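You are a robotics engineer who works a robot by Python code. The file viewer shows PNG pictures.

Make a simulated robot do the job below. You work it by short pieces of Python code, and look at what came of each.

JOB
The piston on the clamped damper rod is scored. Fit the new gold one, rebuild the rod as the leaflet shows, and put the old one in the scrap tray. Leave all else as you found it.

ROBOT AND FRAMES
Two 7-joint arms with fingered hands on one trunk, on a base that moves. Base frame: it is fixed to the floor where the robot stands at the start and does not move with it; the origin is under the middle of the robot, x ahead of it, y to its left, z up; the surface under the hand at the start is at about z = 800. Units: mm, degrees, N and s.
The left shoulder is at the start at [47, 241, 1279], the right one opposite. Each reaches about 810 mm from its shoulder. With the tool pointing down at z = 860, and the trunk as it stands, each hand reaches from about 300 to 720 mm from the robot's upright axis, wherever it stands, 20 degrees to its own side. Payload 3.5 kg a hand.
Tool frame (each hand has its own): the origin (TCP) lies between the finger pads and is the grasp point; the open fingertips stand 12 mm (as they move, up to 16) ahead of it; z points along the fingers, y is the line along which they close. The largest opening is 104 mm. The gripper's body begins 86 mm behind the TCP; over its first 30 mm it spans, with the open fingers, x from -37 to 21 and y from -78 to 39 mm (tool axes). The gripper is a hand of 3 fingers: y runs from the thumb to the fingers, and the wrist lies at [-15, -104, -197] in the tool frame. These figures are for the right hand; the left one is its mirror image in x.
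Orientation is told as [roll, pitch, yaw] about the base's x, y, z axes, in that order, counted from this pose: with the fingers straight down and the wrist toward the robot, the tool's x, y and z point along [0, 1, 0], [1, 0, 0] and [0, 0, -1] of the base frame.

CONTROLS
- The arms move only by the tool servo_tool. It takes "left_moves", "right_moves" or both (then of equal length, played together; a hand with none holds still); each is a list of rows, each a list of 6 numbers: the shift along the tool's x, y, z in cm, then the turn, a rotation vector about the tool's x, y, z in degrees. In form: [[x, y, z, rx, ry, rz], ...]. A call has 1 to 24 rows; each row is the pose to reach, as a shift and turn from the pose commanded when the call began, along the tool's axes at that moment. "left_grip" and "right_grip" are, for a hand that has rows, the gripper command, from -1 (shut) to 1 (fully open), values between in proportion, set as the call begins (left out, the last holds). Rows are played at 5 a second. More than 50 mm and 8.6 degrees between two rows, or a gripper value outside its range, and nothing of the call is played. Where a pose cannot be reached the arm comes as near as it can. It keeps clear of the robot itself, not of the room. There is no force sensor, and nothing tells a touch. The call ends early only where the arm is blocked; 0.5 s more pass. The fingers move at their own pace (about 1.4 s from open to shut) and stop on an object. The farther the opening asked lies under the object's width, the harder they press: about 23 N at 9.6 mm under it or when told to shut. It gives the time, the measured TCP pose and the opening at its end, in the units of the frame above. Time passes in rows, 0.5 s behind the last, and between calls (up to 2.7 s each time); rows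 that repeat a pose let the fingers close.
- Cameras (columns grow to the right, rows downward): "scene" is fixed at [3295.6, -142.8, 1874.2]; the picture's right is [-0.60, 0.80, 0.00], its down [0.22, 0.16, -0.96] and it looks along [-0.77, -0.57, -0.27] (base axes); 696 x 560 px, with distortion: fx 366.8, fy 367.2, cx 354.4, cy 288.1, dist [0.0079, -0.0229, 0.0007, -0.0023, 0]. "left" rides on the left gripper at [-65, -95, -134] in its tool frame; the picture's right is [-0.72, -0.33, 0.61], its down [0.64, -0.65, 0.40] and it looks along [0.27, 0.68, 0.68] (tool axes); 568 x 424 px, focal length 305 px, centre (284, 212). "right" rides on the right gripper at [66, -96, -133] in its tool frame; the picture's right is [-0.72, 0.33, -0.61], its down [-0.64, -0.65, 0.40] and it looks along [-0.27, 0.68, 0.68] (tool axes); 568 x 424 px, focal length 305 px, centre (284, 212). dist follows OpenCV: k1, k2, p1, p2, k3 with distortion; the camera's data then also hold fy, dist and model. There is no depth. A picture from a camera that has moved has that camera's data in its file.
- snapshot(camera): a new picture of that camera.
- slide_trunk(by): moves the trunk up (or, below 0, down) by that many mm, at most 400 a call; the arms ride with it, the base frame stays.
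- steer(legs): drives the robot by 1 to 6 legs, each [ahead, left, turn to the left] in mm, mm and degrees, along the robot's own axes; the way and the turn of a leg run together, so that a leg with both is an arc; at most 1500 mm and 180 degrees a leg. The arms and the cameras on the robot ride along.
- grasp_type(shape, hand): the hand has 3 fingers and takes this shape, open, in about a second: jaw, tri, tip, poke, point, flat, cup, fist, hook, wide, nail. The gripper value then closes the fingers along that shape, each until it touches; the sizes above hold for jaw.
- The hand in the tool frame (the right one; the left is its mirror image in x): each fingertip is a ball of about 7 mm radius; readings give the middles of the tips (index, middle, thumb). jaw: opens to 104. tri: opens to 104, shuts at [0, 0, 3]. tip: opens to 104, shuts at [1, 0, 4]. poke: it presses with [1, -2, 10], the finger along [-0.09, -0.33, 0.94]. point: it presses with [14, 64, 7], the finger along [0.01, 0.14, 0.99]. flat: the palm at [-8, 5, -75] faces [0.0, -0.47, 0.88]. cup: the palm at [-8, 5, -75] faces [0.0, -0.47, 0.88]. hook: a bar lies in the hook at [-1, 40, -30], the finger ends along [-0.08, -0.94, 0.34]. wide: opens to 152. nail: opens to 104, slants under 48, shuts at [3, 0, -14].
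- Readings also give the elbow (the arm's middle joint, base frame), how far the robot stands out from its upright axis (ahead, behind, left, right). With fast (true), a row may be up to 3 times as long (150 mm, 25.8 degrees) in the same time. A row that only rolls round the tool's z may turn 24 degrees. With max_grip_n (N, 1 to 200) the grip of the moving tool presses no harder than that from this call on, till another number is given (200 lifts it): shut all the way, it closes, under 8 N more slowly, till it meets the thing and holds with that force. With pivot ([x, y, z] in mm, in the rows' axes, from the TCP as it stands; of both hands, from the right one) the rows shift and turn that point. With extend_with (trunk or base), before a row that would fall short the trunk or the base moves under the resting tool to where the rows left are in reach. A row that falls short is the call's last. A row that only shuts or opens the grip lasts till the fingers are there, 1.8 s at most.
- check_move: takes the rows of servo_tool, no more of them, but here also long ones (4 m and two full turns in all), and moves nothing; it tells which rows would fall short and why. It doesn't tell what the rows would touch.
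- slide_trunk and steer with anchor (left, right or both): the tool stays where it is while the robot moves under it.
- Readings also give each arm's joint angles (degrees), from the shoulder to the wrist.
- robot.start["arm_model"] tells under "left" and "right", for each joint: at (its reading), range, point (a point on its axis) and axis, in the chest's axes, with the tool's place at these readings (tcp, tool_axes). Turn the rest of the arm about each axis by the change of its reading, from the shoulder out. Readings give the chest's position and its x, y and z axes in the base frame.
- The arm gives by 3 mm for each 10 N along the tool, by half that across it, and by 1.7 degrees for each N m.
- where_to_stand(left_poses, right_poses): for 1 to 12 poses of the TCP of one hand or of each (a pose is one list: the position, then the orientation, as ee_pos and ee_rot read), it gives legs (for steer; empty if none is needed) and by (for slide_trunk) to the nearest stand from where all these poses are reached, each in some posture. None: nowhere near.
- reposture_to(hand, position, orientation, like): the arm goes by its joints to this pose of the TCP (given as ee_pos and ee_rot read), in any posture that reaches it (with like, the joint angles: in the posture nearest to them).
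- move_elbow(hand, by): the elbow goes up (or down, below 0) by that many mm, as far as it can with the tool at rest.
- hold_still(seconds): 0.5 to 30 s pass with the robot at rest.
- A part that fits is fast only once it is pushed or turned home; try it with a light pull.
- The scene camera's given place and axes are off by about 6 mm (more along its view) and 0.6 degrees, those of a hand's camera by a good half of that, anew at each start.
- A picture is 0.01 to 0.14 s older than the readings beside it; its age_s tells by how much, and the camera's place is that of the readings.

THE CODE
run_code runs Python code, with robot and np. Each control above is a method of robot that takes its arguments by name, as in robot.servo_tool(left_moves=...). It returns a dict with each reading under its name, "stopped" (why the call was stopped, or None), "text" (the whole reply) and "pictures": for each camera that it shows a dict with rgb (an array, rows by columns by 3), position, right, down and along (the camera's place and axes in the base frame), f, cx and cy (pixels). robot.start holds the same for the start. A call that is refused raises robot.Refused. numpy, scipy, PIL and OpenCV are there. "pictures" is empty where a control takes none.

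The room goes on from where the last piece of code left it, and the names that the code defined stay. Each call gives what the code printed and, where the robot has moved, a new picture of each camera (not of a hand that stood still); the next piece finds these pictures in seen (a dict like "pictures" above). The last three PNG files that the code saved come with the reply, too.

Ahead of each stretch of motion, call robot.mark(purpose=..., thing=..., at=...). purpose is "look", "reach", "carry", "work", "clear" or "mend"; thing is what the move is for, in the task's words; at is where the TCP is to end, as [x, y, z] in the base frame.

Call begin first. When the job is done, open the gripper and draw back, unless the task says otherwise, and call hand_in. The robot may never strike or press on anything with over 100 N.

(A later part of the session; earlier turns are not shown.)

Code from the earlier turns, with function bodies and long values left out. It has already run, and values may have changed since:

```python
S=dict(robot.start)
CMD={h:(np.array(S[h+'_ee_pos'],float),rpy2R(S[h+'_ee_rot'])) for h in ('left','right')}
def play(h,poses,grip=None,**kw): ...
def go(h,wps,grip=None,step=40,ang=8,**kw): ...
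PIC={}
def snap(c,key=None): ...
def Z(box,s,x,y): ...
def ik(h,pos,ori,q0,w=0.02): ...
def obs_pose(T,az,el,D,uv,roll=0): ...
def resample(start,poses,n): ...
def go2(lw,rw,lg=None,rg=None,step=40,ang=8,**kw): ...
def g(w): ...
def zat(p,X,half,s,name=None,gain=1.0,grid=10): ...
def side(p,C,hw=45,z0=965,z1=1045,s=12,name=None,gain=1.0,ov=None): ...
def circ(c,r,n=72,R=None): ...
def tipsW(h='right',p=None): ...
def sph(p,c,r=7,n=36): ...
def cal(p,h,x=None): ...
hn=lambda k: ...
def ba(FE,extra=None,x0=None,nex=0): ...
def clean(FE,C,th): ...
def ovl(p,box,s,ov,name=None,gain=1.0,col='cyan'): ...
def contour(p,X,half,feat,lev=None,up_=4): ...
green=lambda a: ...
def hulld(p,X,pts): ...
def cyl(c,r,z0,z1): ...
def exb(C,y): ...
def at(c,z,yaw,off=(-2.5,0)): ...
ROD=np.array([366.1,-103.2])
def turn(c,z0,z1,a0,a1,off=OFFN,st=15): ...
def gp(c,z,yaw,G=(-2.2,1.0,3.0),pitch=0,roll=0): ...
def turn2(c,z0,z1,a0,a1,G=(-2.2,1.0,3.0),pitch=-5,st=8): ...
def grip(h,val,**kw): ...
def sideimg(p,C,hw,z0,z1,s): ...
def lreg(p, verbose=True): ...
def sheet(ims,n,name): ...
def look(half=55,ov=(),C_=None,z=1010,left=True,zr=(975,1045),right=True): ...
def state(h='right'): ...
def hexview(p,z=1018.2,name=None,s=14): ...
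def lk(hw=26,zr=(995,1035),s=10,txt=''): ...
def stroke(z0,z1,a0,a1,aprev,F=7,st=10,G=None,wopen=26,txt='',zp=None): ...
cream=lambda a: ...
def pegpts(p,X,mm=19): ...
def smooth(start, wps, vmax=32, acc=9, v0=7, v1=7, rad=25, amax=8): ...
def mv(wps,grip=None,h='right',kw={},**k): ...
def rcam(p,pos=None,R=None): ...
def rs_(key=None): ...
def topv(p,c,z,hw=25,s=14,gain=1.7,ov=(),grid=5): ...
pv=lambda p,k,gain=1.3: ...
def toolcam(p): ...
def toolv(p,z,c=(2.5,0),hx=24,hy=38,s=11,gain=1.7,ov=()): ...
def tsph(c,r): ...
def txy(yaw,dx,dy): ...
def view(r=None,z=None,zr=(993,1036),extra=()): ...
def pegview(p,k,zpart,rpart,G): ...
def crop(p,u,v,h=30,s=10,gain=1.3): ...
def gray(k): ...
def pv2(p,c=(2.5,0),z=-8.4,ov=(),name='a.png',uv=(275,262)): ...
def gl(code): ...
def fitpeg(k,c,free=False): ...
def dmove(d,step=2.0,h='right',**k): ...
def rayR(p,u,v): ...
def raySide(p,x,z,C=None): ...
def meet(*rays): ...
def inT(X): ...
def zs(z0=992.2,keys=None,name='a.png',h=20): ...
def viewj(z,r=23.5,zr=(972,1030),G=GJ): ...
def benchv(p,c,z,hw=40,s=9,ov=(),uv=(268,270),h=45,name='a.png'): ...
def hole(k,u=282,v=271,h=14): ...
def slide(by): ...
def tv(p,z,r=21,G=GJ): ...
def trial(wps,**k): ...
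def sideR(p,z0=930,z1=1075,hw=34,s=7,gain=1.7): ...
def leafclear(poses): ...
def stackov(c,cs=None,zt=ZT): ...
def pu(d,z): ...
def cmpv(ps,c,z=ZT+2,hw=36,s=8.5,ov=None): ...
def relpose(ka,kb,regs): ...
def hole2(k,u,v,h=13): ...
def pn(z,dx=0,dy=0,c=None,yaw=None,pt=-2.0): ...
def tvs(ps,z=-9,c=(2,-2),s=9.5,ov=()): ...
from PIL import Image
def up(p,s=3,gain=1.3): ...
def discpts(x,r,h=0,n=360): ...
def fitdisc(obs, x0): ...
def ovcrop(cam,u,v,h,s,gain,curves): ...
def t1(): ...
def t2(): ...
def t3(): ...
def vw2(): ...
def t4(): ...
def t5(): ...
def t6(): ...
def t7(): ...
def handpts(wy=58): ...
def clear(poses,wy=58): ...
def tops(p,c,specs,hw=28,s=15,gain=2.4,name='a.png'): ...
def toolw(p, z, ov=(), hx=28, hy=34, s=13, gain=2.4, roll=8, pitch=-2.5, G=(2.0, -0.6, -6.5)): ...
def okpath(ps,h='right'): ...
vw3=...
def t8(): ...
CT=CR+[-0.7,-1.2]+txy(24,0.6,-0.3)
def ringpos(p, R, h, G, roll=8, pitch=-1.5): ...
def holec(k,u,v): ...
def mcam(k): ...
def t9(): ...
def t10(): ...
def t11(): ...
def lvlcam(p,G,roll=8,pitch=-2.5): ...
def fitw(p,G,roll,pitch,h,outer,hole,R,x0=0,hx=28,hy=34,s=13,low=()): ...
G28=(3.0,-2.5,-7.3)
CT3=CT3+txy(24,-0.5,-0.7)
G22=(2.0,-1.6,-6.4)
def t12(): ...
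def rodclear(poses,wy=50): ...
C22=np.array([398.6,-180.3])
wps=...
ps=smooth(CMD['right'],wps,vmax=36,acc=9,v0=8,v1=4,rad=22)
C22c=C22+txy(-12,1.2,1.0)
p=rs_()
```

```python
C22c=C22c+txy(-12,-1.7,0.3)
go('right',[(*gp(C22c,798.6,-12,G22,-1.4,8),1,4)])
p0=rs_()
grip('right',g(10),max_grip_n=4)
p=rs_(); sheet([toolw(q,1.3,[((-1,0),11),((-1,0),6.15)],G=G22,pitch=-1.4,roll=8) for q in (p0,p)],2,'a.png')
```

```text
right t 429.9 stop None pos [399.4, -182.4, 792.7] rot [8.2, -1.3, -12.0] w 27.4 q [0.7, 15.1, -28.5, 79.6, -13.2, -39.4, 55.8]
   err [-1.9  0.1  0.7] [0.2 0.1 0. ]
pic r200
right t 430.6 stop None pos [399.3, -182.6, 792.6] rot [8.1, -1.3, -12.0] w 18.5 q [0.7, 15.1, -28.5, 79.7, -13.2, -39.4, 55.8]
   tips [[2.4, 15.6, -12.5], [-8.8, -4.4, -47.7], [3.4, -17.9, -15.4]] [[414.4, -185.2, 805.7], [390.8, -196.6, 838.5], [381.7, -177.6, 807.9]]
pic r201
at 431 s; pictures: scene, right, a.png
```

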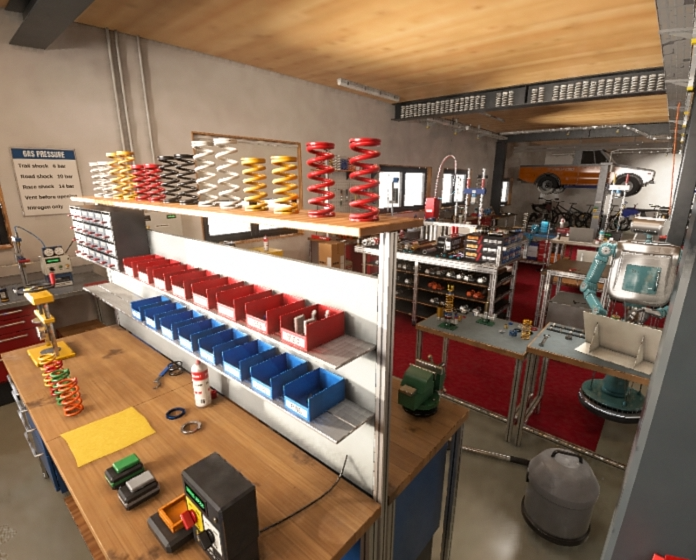

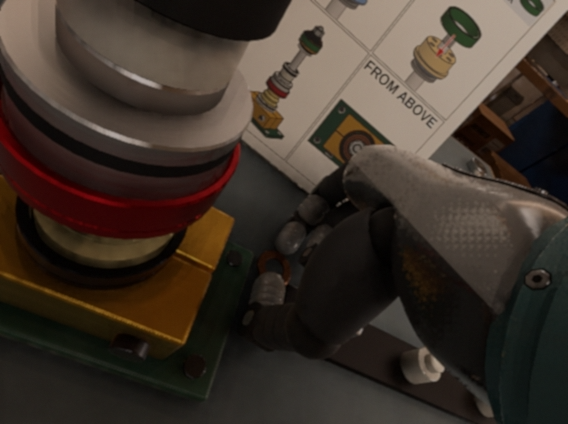

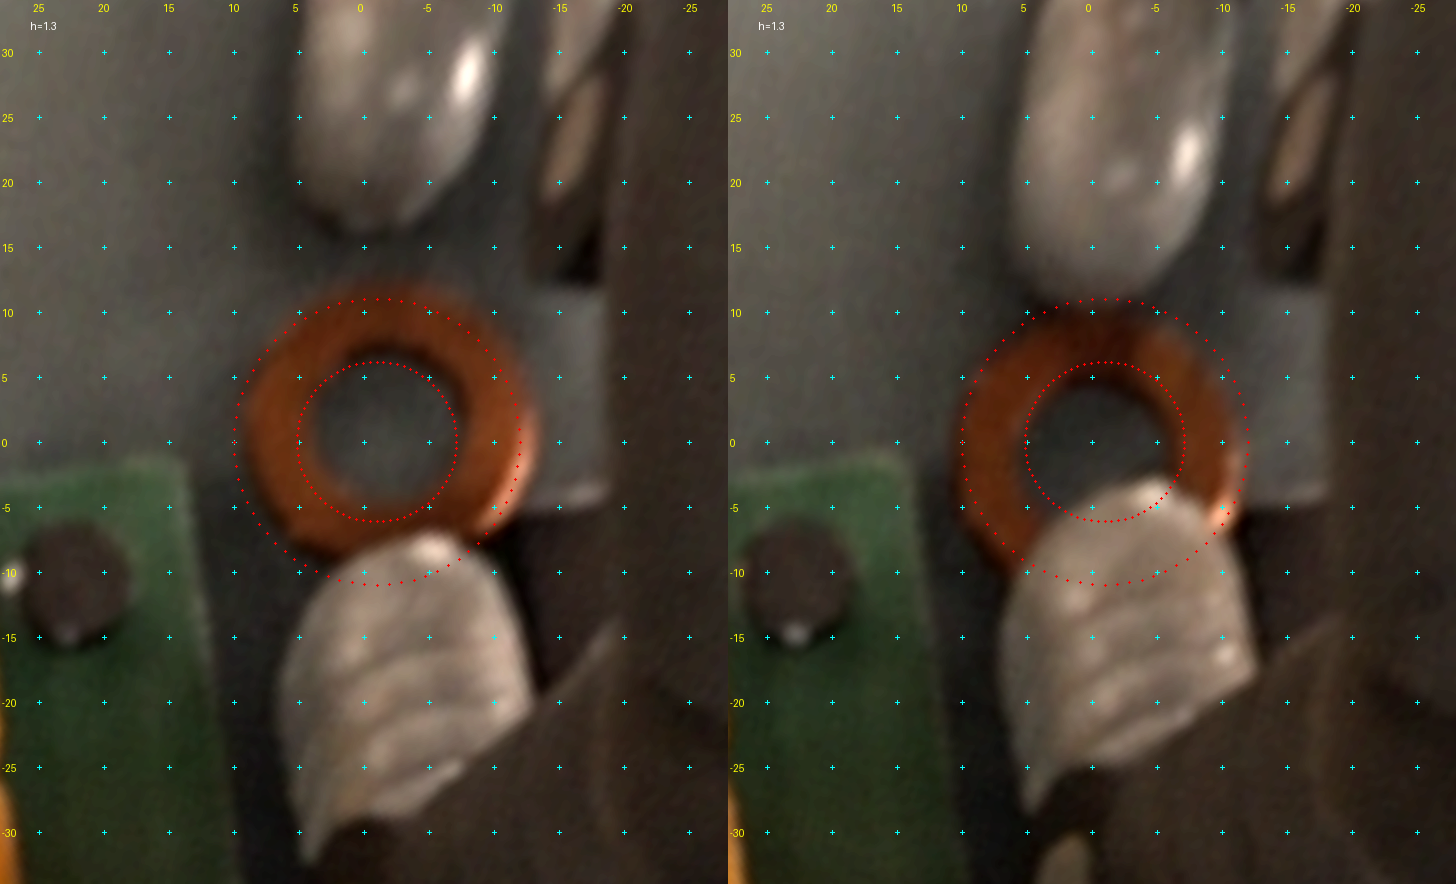

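```python
robot.mark(purpose='carry',thing='copper shim 22',at=[368,-101,1024])
go('right',[(*gp(C22c+txy(-12,1.8,0.3),800.5,-12,G22,-1.4,8),3,4),(*gp(C22c+txy(-12,2.5,1.0),809,-11,G22,-1.4,8),4.5,4),(*gp(C22c+[0,-3],836,-2,G22,-1.8,8),9,4)])
p=rs_(); sheet([toolw(q,1.0,[((-0.2,-1),11),((-0.2,-1),6.15)],G=G22,pitch=-1.4,roll=8) for q in (PIC['r201'],p)],2,'a.png'); print(S['right_fingertips'])
```

```text
right t 432.5 stop None pos [400.1, -185.8, 829.5] rot [7.9, -1.9, -1.8] w 15.0 q [2.4, 24.9, -34.3, 89.3, -0.9, -41.3, 48.0]
   err [-1.4 -0.6  0.1] [-0.1 -0.1  0.2]
pic r202
[[3.6, 13.4, -13.2], [-8.7, -2.5, -53.7], [3.9, -17.1, -13.7]]
at 432 s; pictures: scene, right, a.png
```

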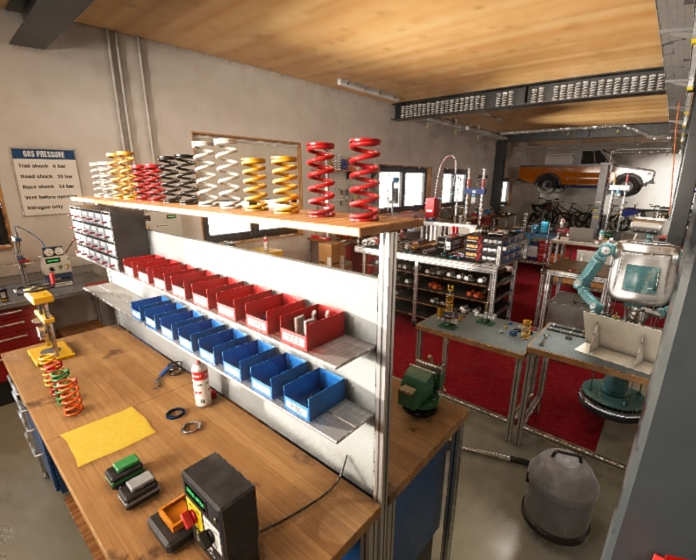

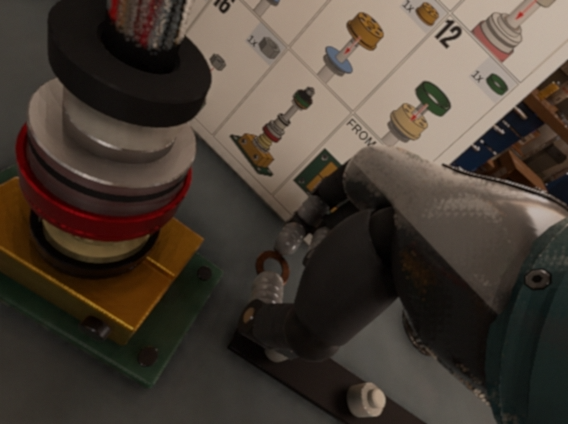

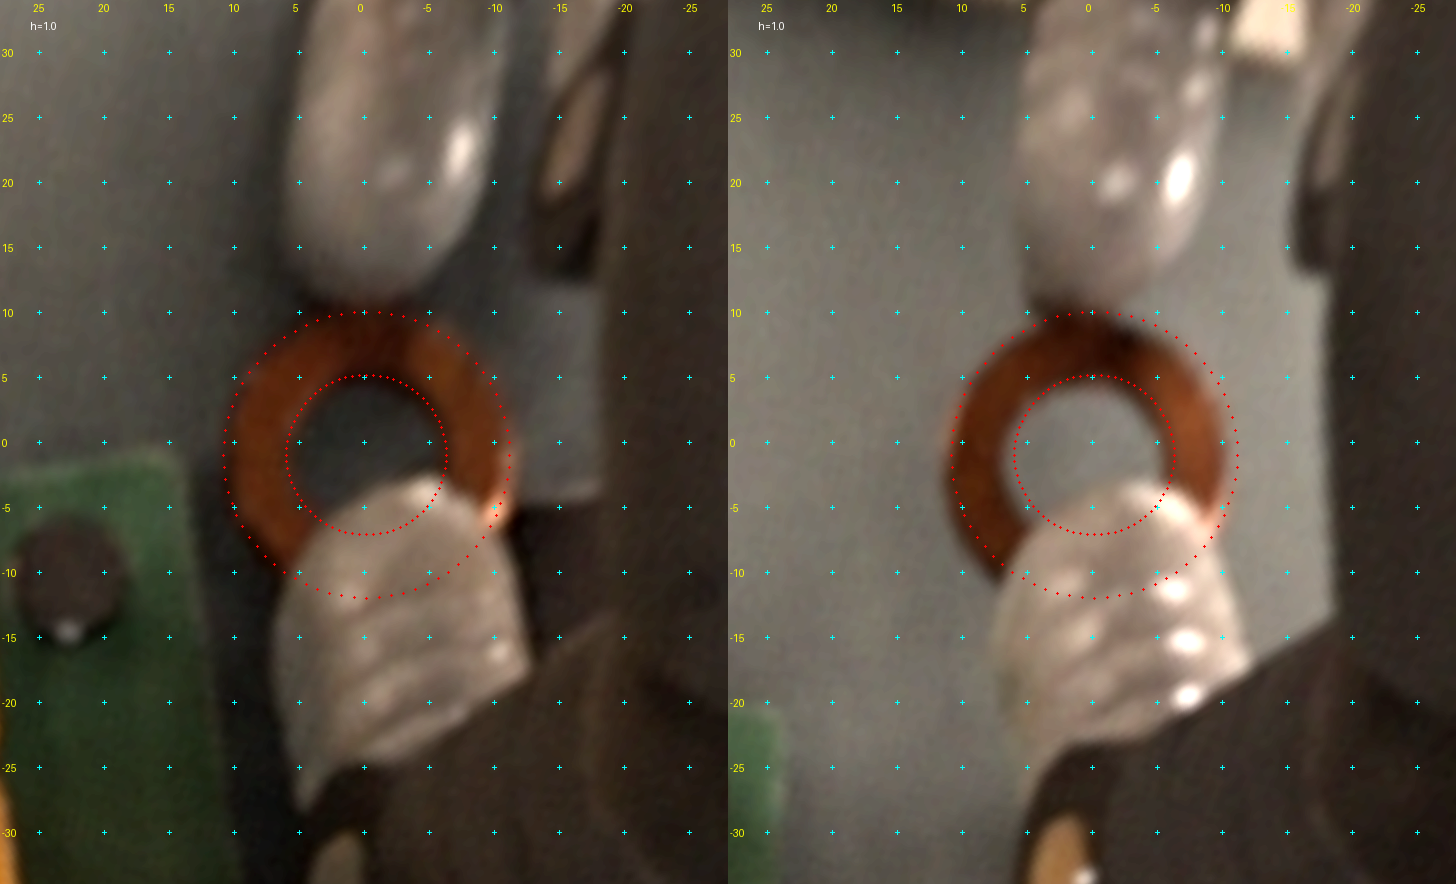

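```python
G22=(2.4,-2.7,-5.8)
CT4=CT+txy(24,0.5,0.5)
wps=[gp((394,-186),910,6,G22,-1.8,8),gp((388,-182),1000,16,G22,-1.8,8),gp((380,-160),1045,22,G22,-1.8,8),gp(CT4+[0.5,-3],1042,24,G22,-1.8,8),gp(CT4,1031,24,G22,-1.8,8)]
ps=smooth(CMD['right'],wps,vmax=36,acc=9,v0=10,v1=3,rad=20)
if okpath(ps) and rodclear(ps)>5:
    play('right',ps)
    pr,pl=vw3()
```

```text
rows 11 max dq 6 ik err 0.0 [ 17.  36. -43. 126.  24. -71.  35.] every row is in reach | right fingertips at the last pose, as  {'rod': 18, 'jaws': 38, 'plate': 46, 'stripA': 42, 'stripB': 74, 'nut': 24, 'B1': 68}
right t 435.0 stop None pos [367.0, -103.5, 1025.9] rot [8.0, -1.8, 24.0] w 15.1 q [17.3, 36.6, -43.3, 126.3, 24.4, -70.8, 35.4]
   err [-2.2 -2.4  0.9] [-0. -0. -0.]
pic r203
   w 15.1
at 435 s; pictures: scene, right, w1.png
```

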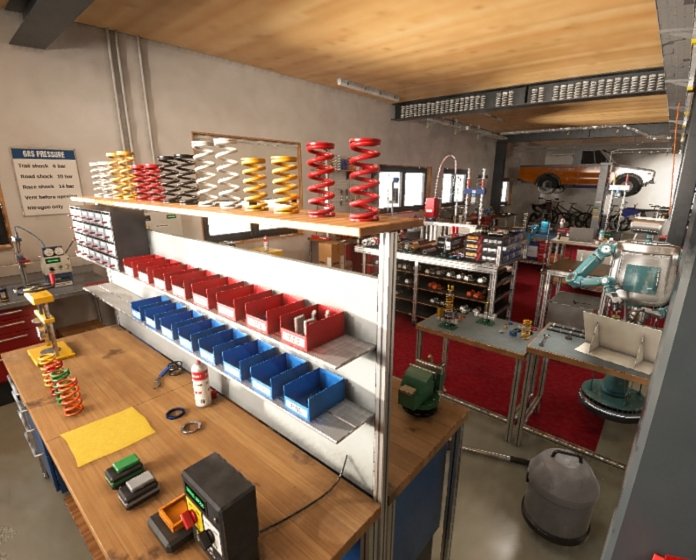

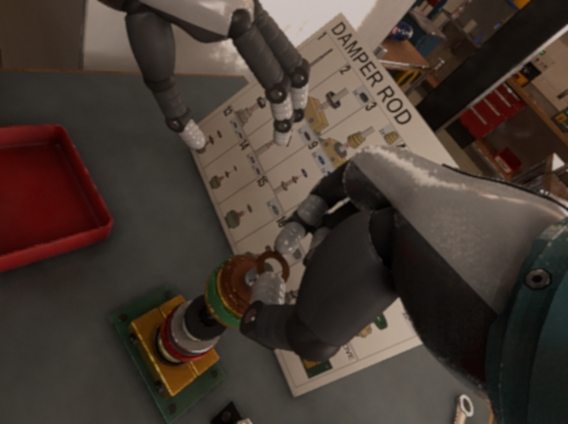

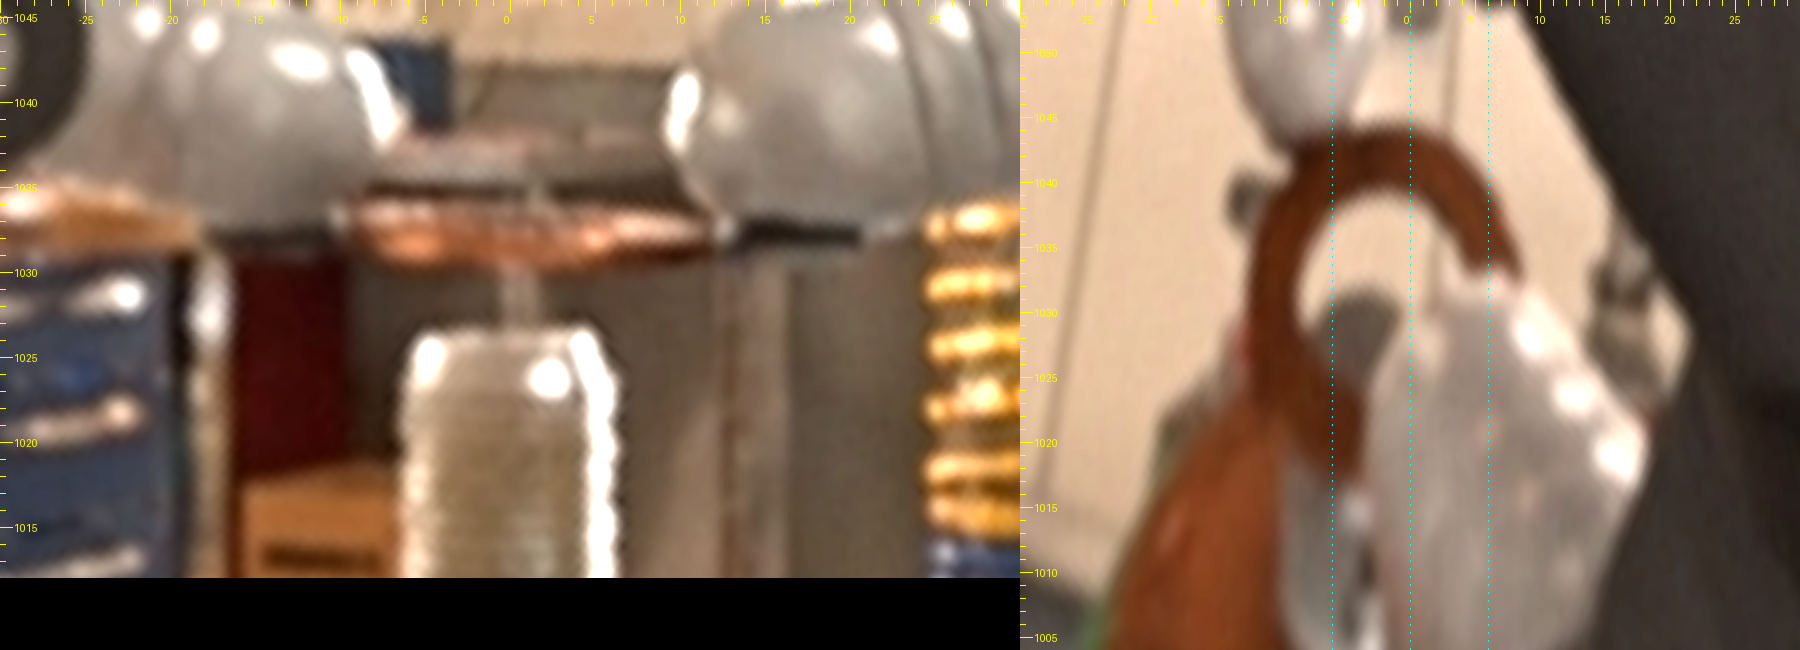

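```python
CT4=CT4+txy(24,1.4,1.1)
go('right',[(*gp(CT4,1027.5,24,G22,-1.8,8),1.5,6)])
pr,pl=vw3(zr=(1010,1044))
```

```text
right t 435.9 stop None pos [368.4, -100.5, 1021.0] rot [8.0, -1.8, 24.0] w 15.1 q [17.2, 36.1, -43.7, 125.5, 23.7, -70.3, 35.3]
   err [-1.2 -1.1 -0.5] [-0.  0. -0.]
pic r204
   w 15.1
at 436 s; pictures: scene, right, w2.png
```

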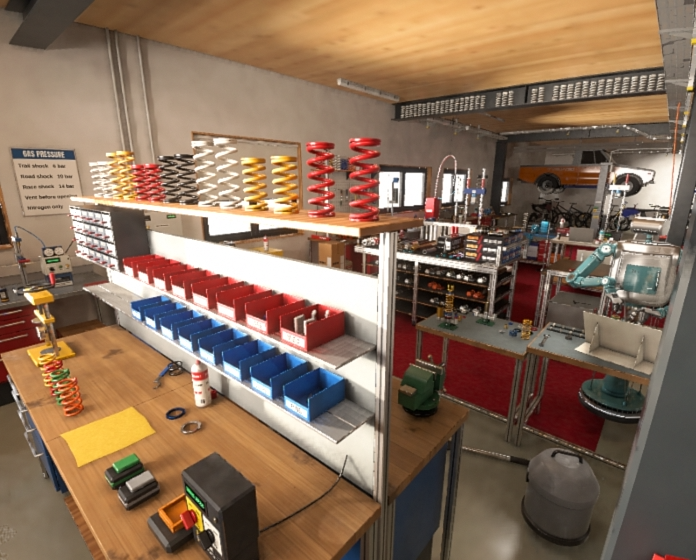

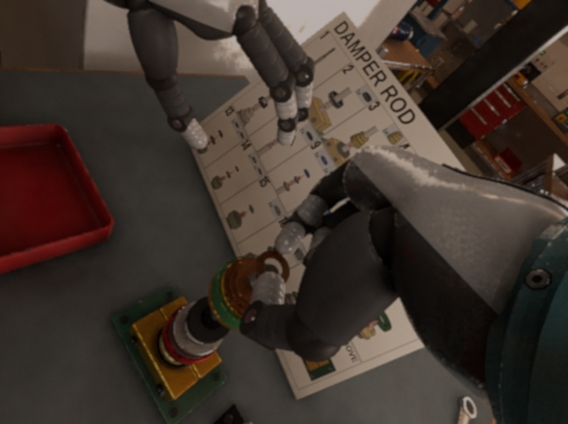

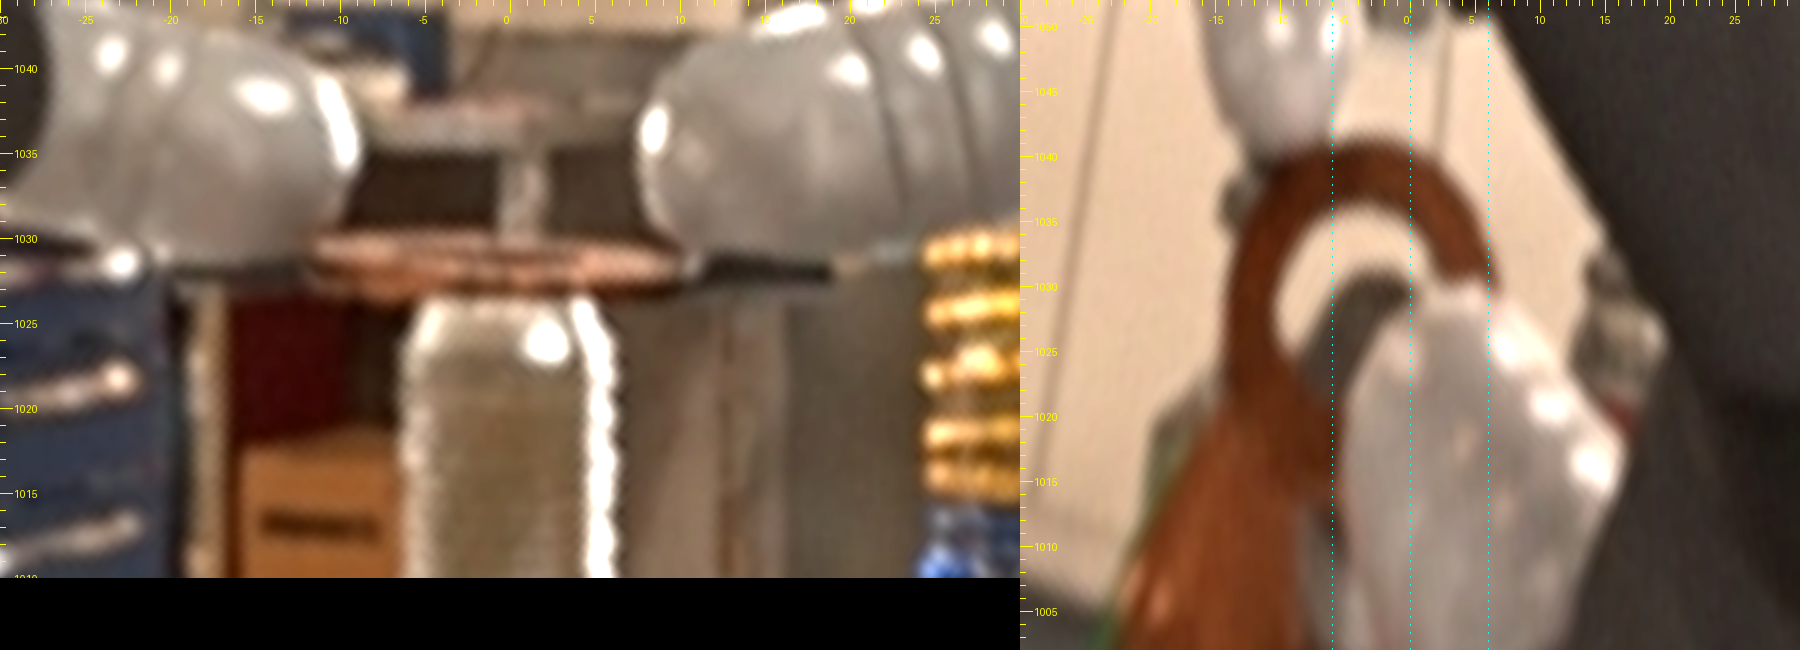

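```python
CT4=CT4+txy(24,-0.9,-0.5)
go('right',[(*gp(CT4,1026.8,24,G22,-1.8,8),1.5,6),(*gp(CT4,1025.0,24,G22,-1.8,8),1.5,6)])
pr,pl=vw3(zr=(1008,1042))
```

```text
right t 436.6 stop None pos [369.1, -102.9, 1018.8] rot [8.0, -1.9, 24.0] w 15.1 q [17.0, 36.2, -43.7, 125.3, 23.7, -69.8, 35.2]
   err [-0.4 -2.5 -0.2] [ 0.  -0.1  0. ]
pic r205
   w 15.1
at 437 s; pictures: scene, w0.png
```

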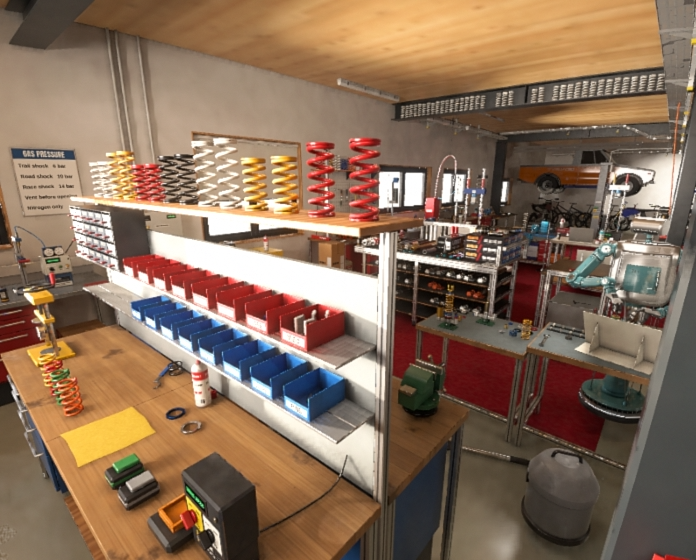

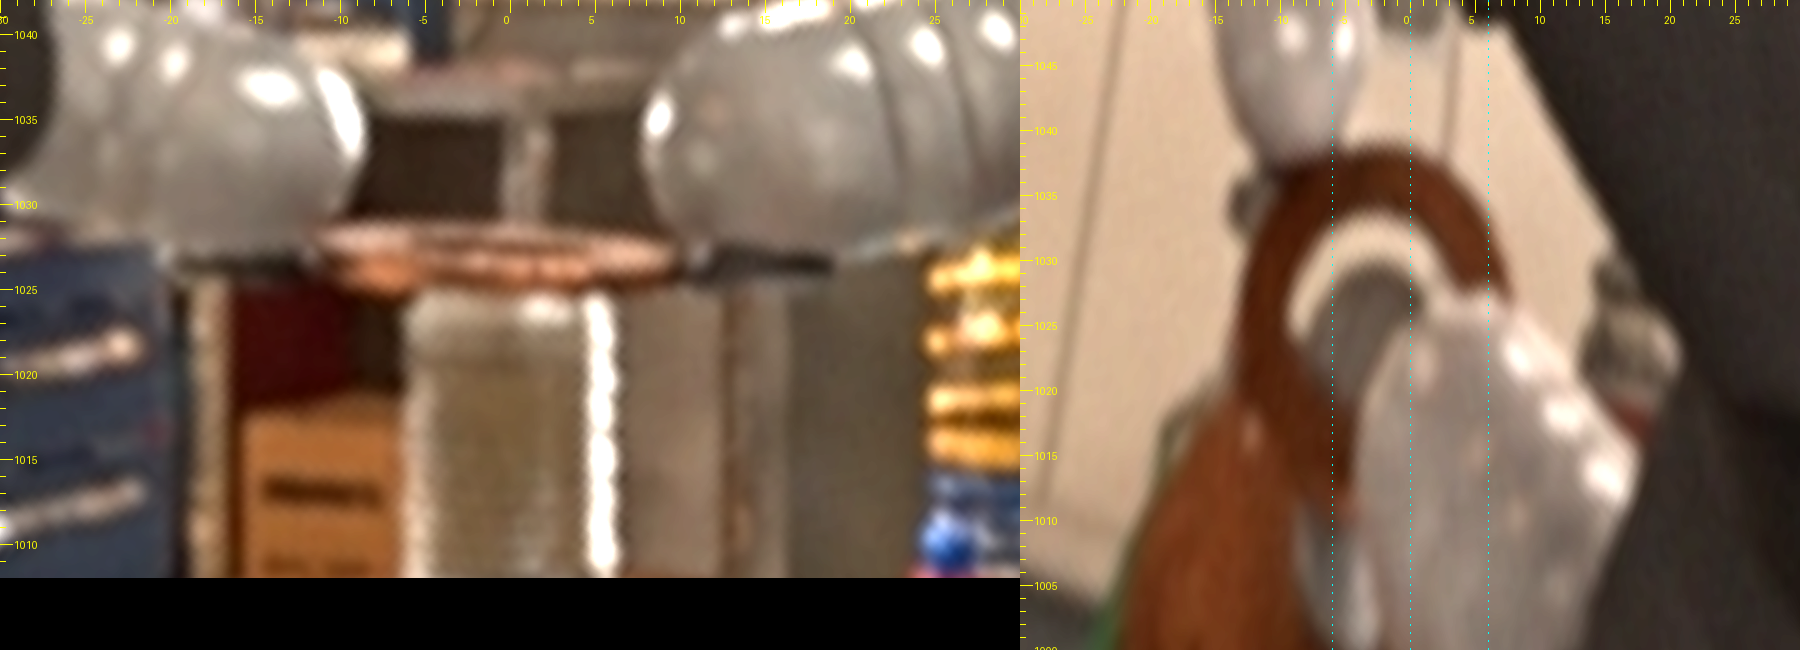

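```python
CT4=CT4+txy(24,0,-0.3)
go('right',[(*gp(CT4,1019.5,24,G22,-1.8,8),1.4,6)])
pr,pl=vw3(zr=(1002,1036))
```

```text
right t 437.7 stop None pos [368.5, -103.2, 1012.5] rot [7.8, -1.8, 24.0] w 15.1 q [16.4, 36.2, -43.9, 124.5, 23.0, -68.7, 35.0]
   err [-0.8 -2.6 -1. ] [-0.2 -0.1 -0. ]
pic r206
   w 15.1
at 438 s; pictures: scene, right, w1.png
```

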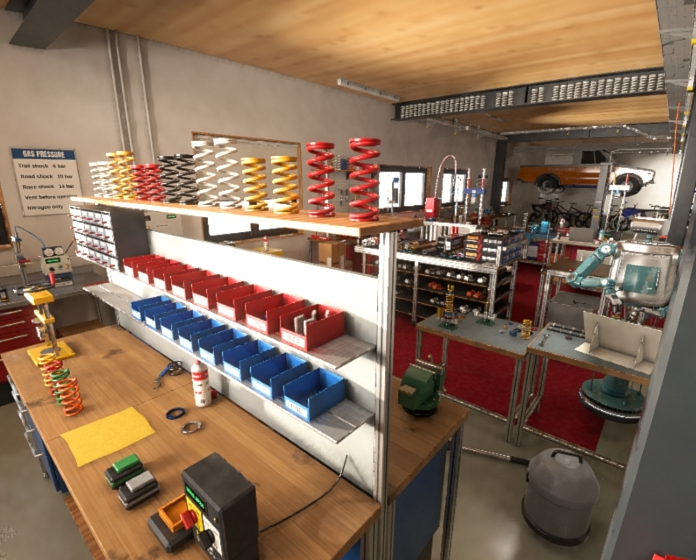

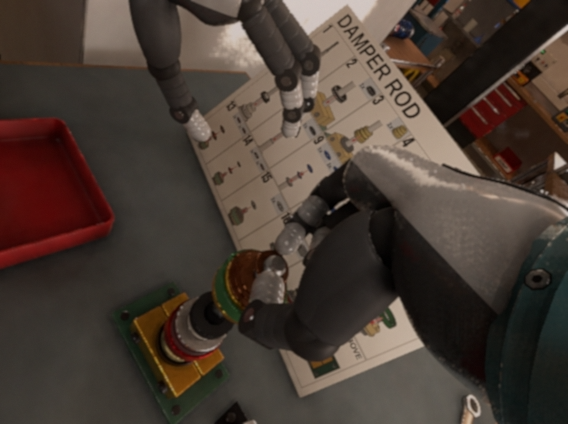

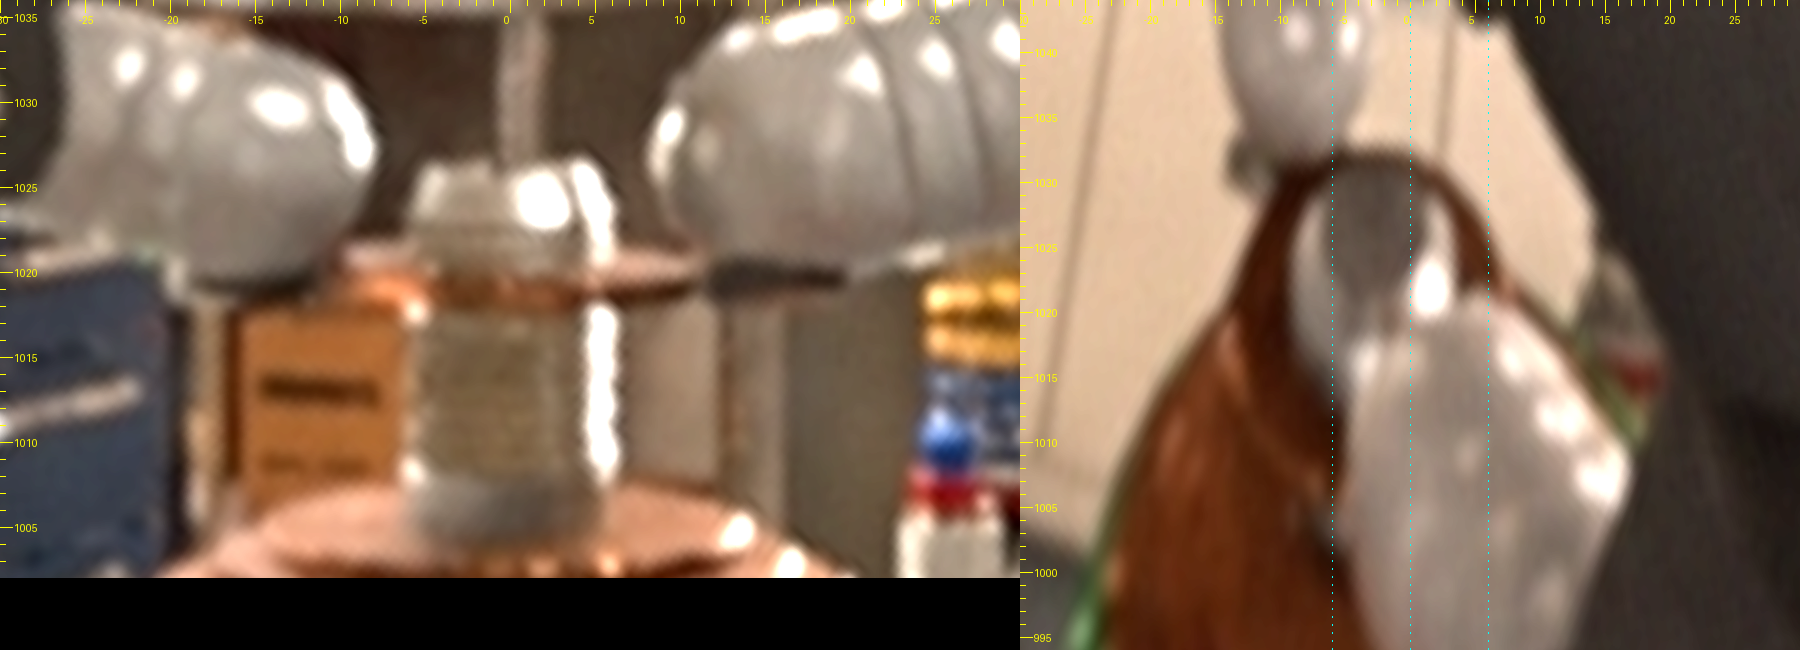

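```python
robot.mark(purpose='clear',thing='copper shim 22',at=[369,-103,1013])
grip('right',g(28),max_grip_n=6)
pr,pl=vw3(zr=(995,1029))
```

```text
right t 439.1 stop None pos [367.5, -101.7, 1012.7] rot [7.9, -1.8, 24.2] w 28.5 q [16.4, 36.1, -44.0, 124.6, 23.0, -68.7, 35.0]
   tips [[2.2, 21.0, -13.5], [-8.9, -3.5, -48.2], [1.6, -22.1, -14.8]] [[386.1, -93.0, 1027.0], [369.3, -117.8, 1059.1], [347.1, -111.4, 1026.9]]
pic r207
   w 28.5
at 439 s; pictures: scene, right, w2.png
```

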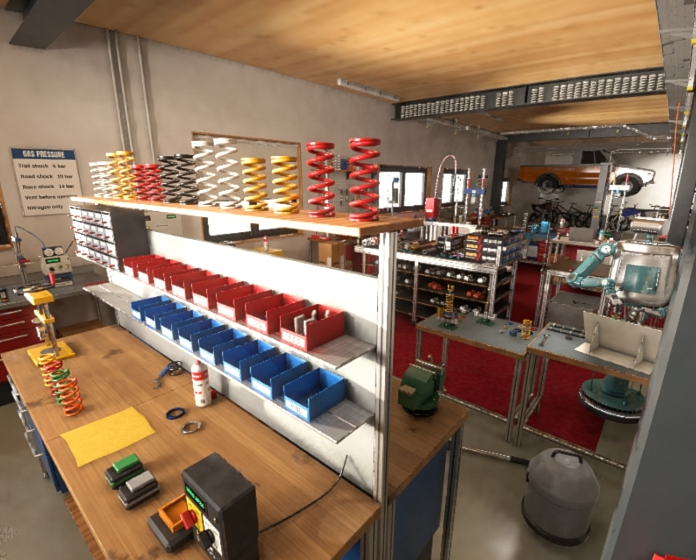

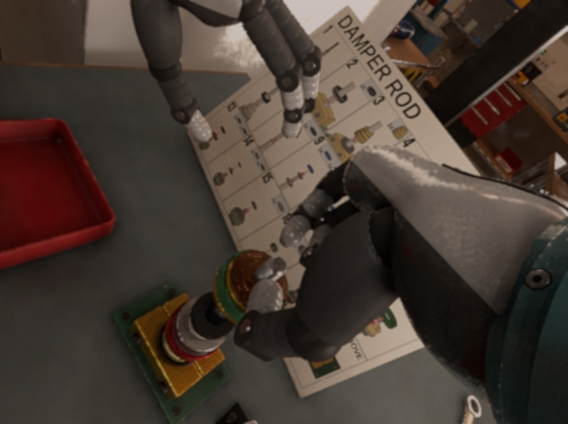

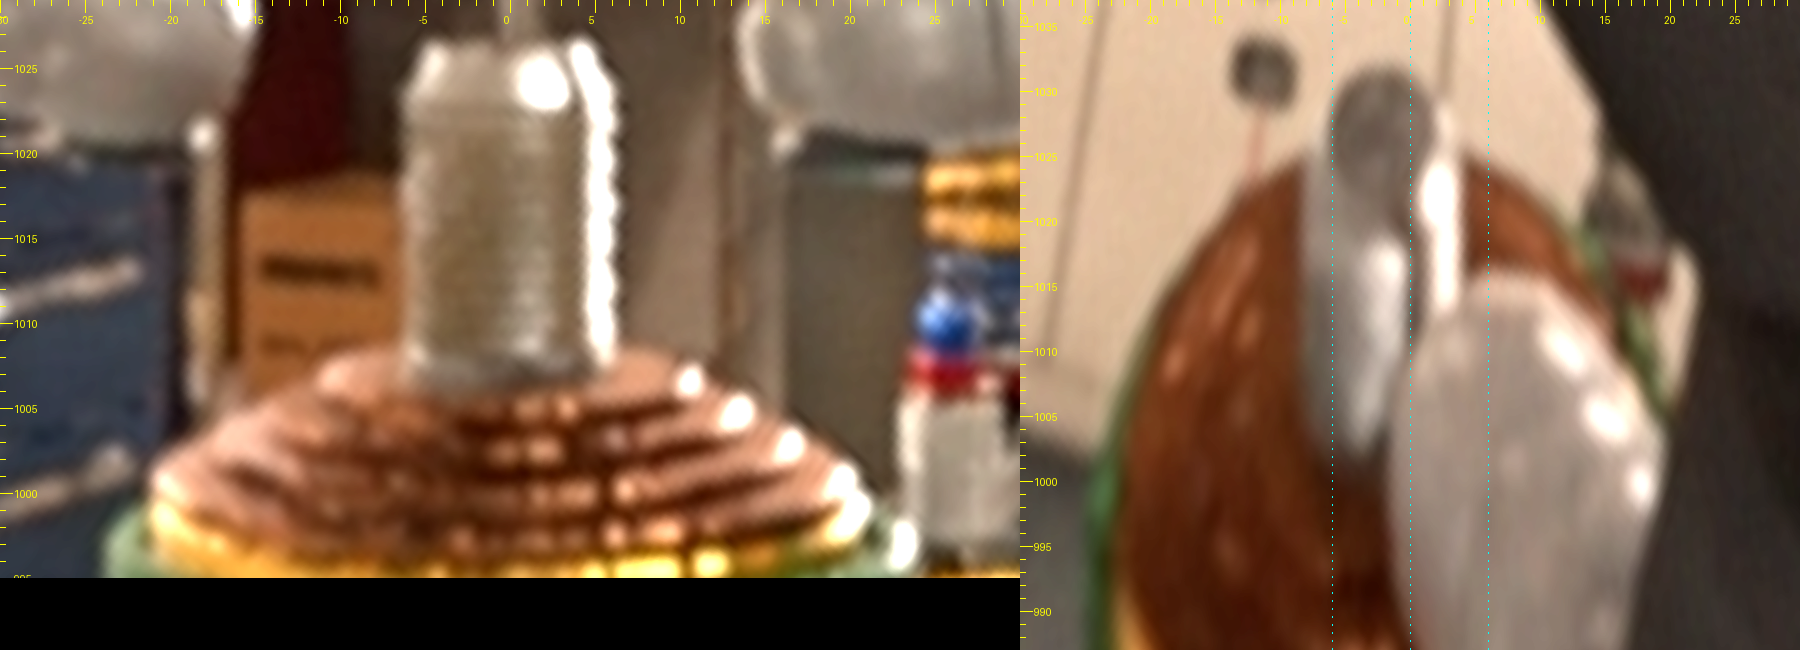

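```python
CW=np.array([280.,-207.5]); GW=(2.2,-2.0,-6.4)
robot.mark(purpose='reach',thing='washer',at=[282,-207,814])
wps=[gp(CT4,1046,24,G22,-1.8,8),gp((320,-160),1035,24,GW,-1.8,6),gp((285,-200),940,24,GW,-1.8,4),gp(CW,860,24,GW,-1.8,3),gp(CW,827,24,GW,-1.8,3)]
ps=smooth(CMD['right'],wps,vmax=36,acc=9,v0=8,v1=4,rad=22); print(np.round([q[0] for q in ps]),rodclear(ps[2:]))
if okpath(ps) and rodclear(ps[2:])>4:
    play('right',ps)
    p=rs_(); sheet([toolw(p,-4.8,[((0,0),12),((0,0),6.15)],G=GW,pitch=-1.8,roll=3,gain=1.8),crop(p,272,268,h=40,s=10,gain=1.8)],2,'a.png')
```

```text
[[ 369. -101. 1025.]
 [ 363. -109. 1038.]
 [ 345. -132. 1034.]
 [ 325. -158. 1025.]
 [ 311. -174.  998.]
 [ 300. -186.  967.]
 [ 290. -198.  936.]
 [ 286. -204.  902.]
 [ 284. -207.  870.]
 [ 283. -208.  845.]
 [ 283. -208.  829.]
 [ 283. -208.  821.]] 24.1
rows 12 max dq 7 ik err 0.0 [ -9.  43. -43. 102.   4. -28.  36.] every row is in reach | right fingertips at the last pose, as  {'rod': 22, 'jaws': 34, 'plate': 33, 'stripA': 35, 'stripB': 20, 'nut': 30, 'B1': 4}
right t 441.9 stop None pos [283.6, -207.5, 820.1] rot [3.0, -1.8, 24.3] w 28.5 q [-8.8, 42.5, -41.8, 100.9, 5.0, -27.8, 33.5]
   err [ 0.8  0.8 -0.5] [-0.   0.   0.3]
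pic r208
at 442 s; pictures: scene, right, a.png
```

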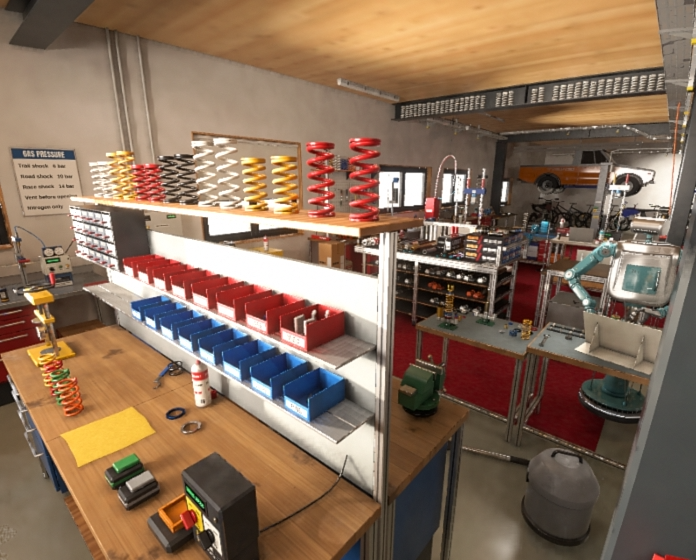

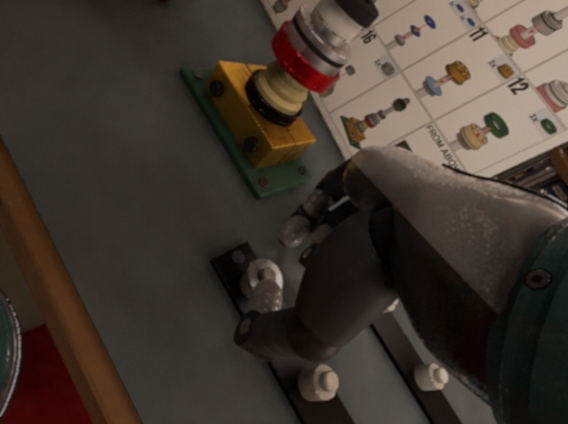

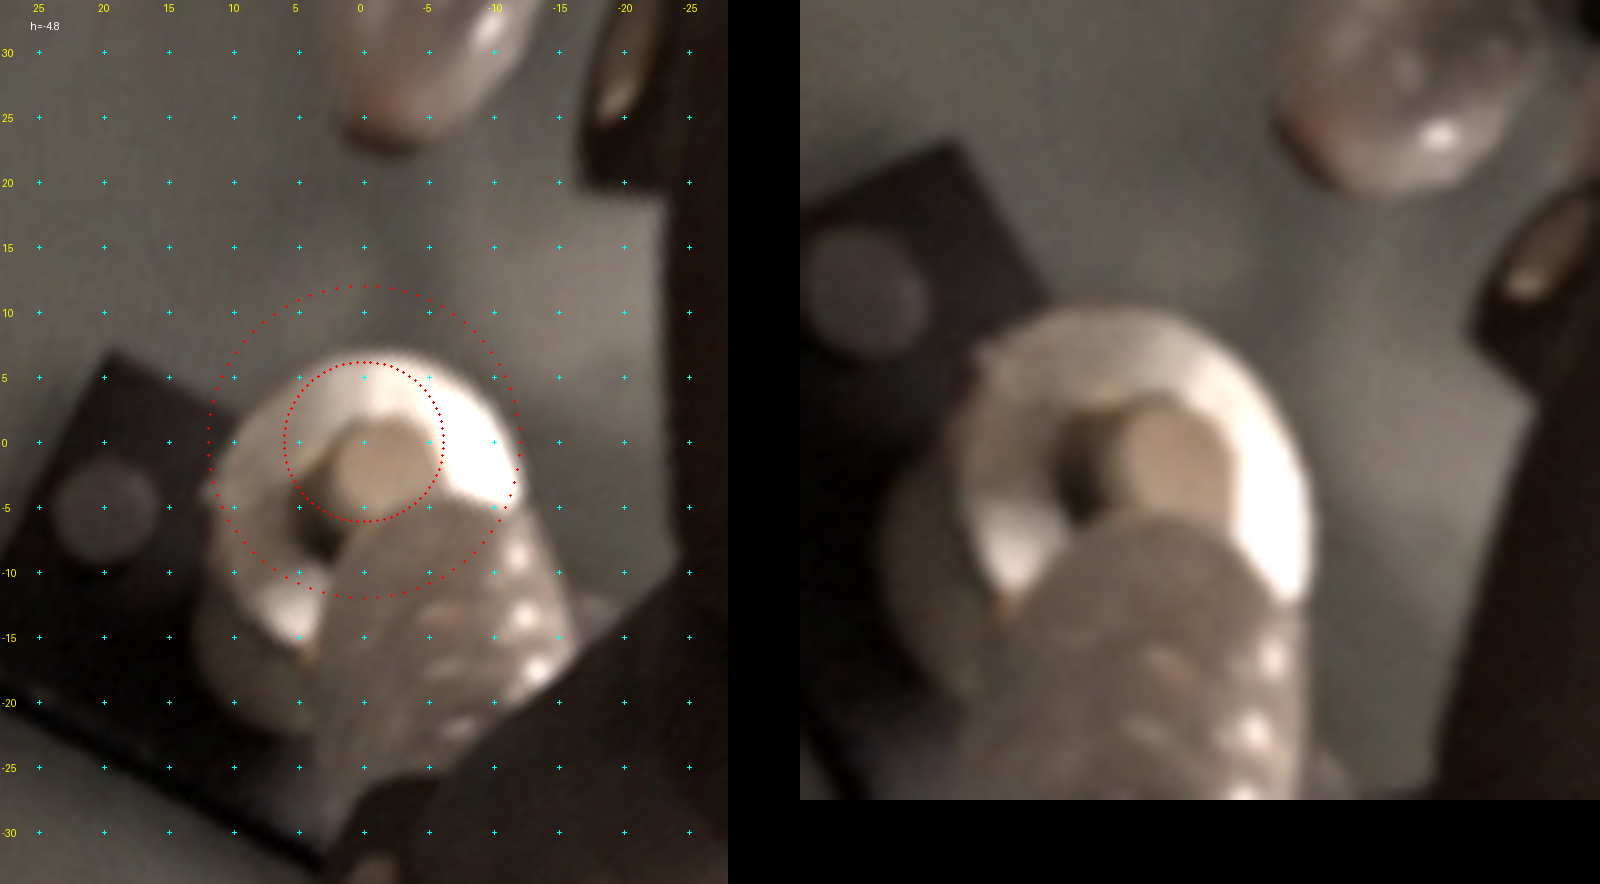

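```python
CW=CW+txy(24,0,-4.2)
go('right',[(*gp(CW,825,24,GW,-1.8,3),3,4),(*gp(CW,820.3,24,GW,-1.8,3),2.4,4)])
p=rs_(); sheet([toolw(p,1.9,[((0,0),12),((0,0),6.15)],G=GW,pitch=-1.8,roll=3,gain=1.8),crop(p,272,268,h=40,s=10,gain=1.8)],2,'a.png')
```

```text
right t 443.2 stop None pos [278.3, -210.8, 811.8] rot [3.0, -1.7, 24.3] w 28.5 q [-9.8, 42.1, -41.5, 99.3, 4.2, -26.0, 33.6]
   err [-0.6 -0.8 -2.1] [-0.   0.1  0.3]
pic r209
at 443 s; pictures: scene, right, a.png
```

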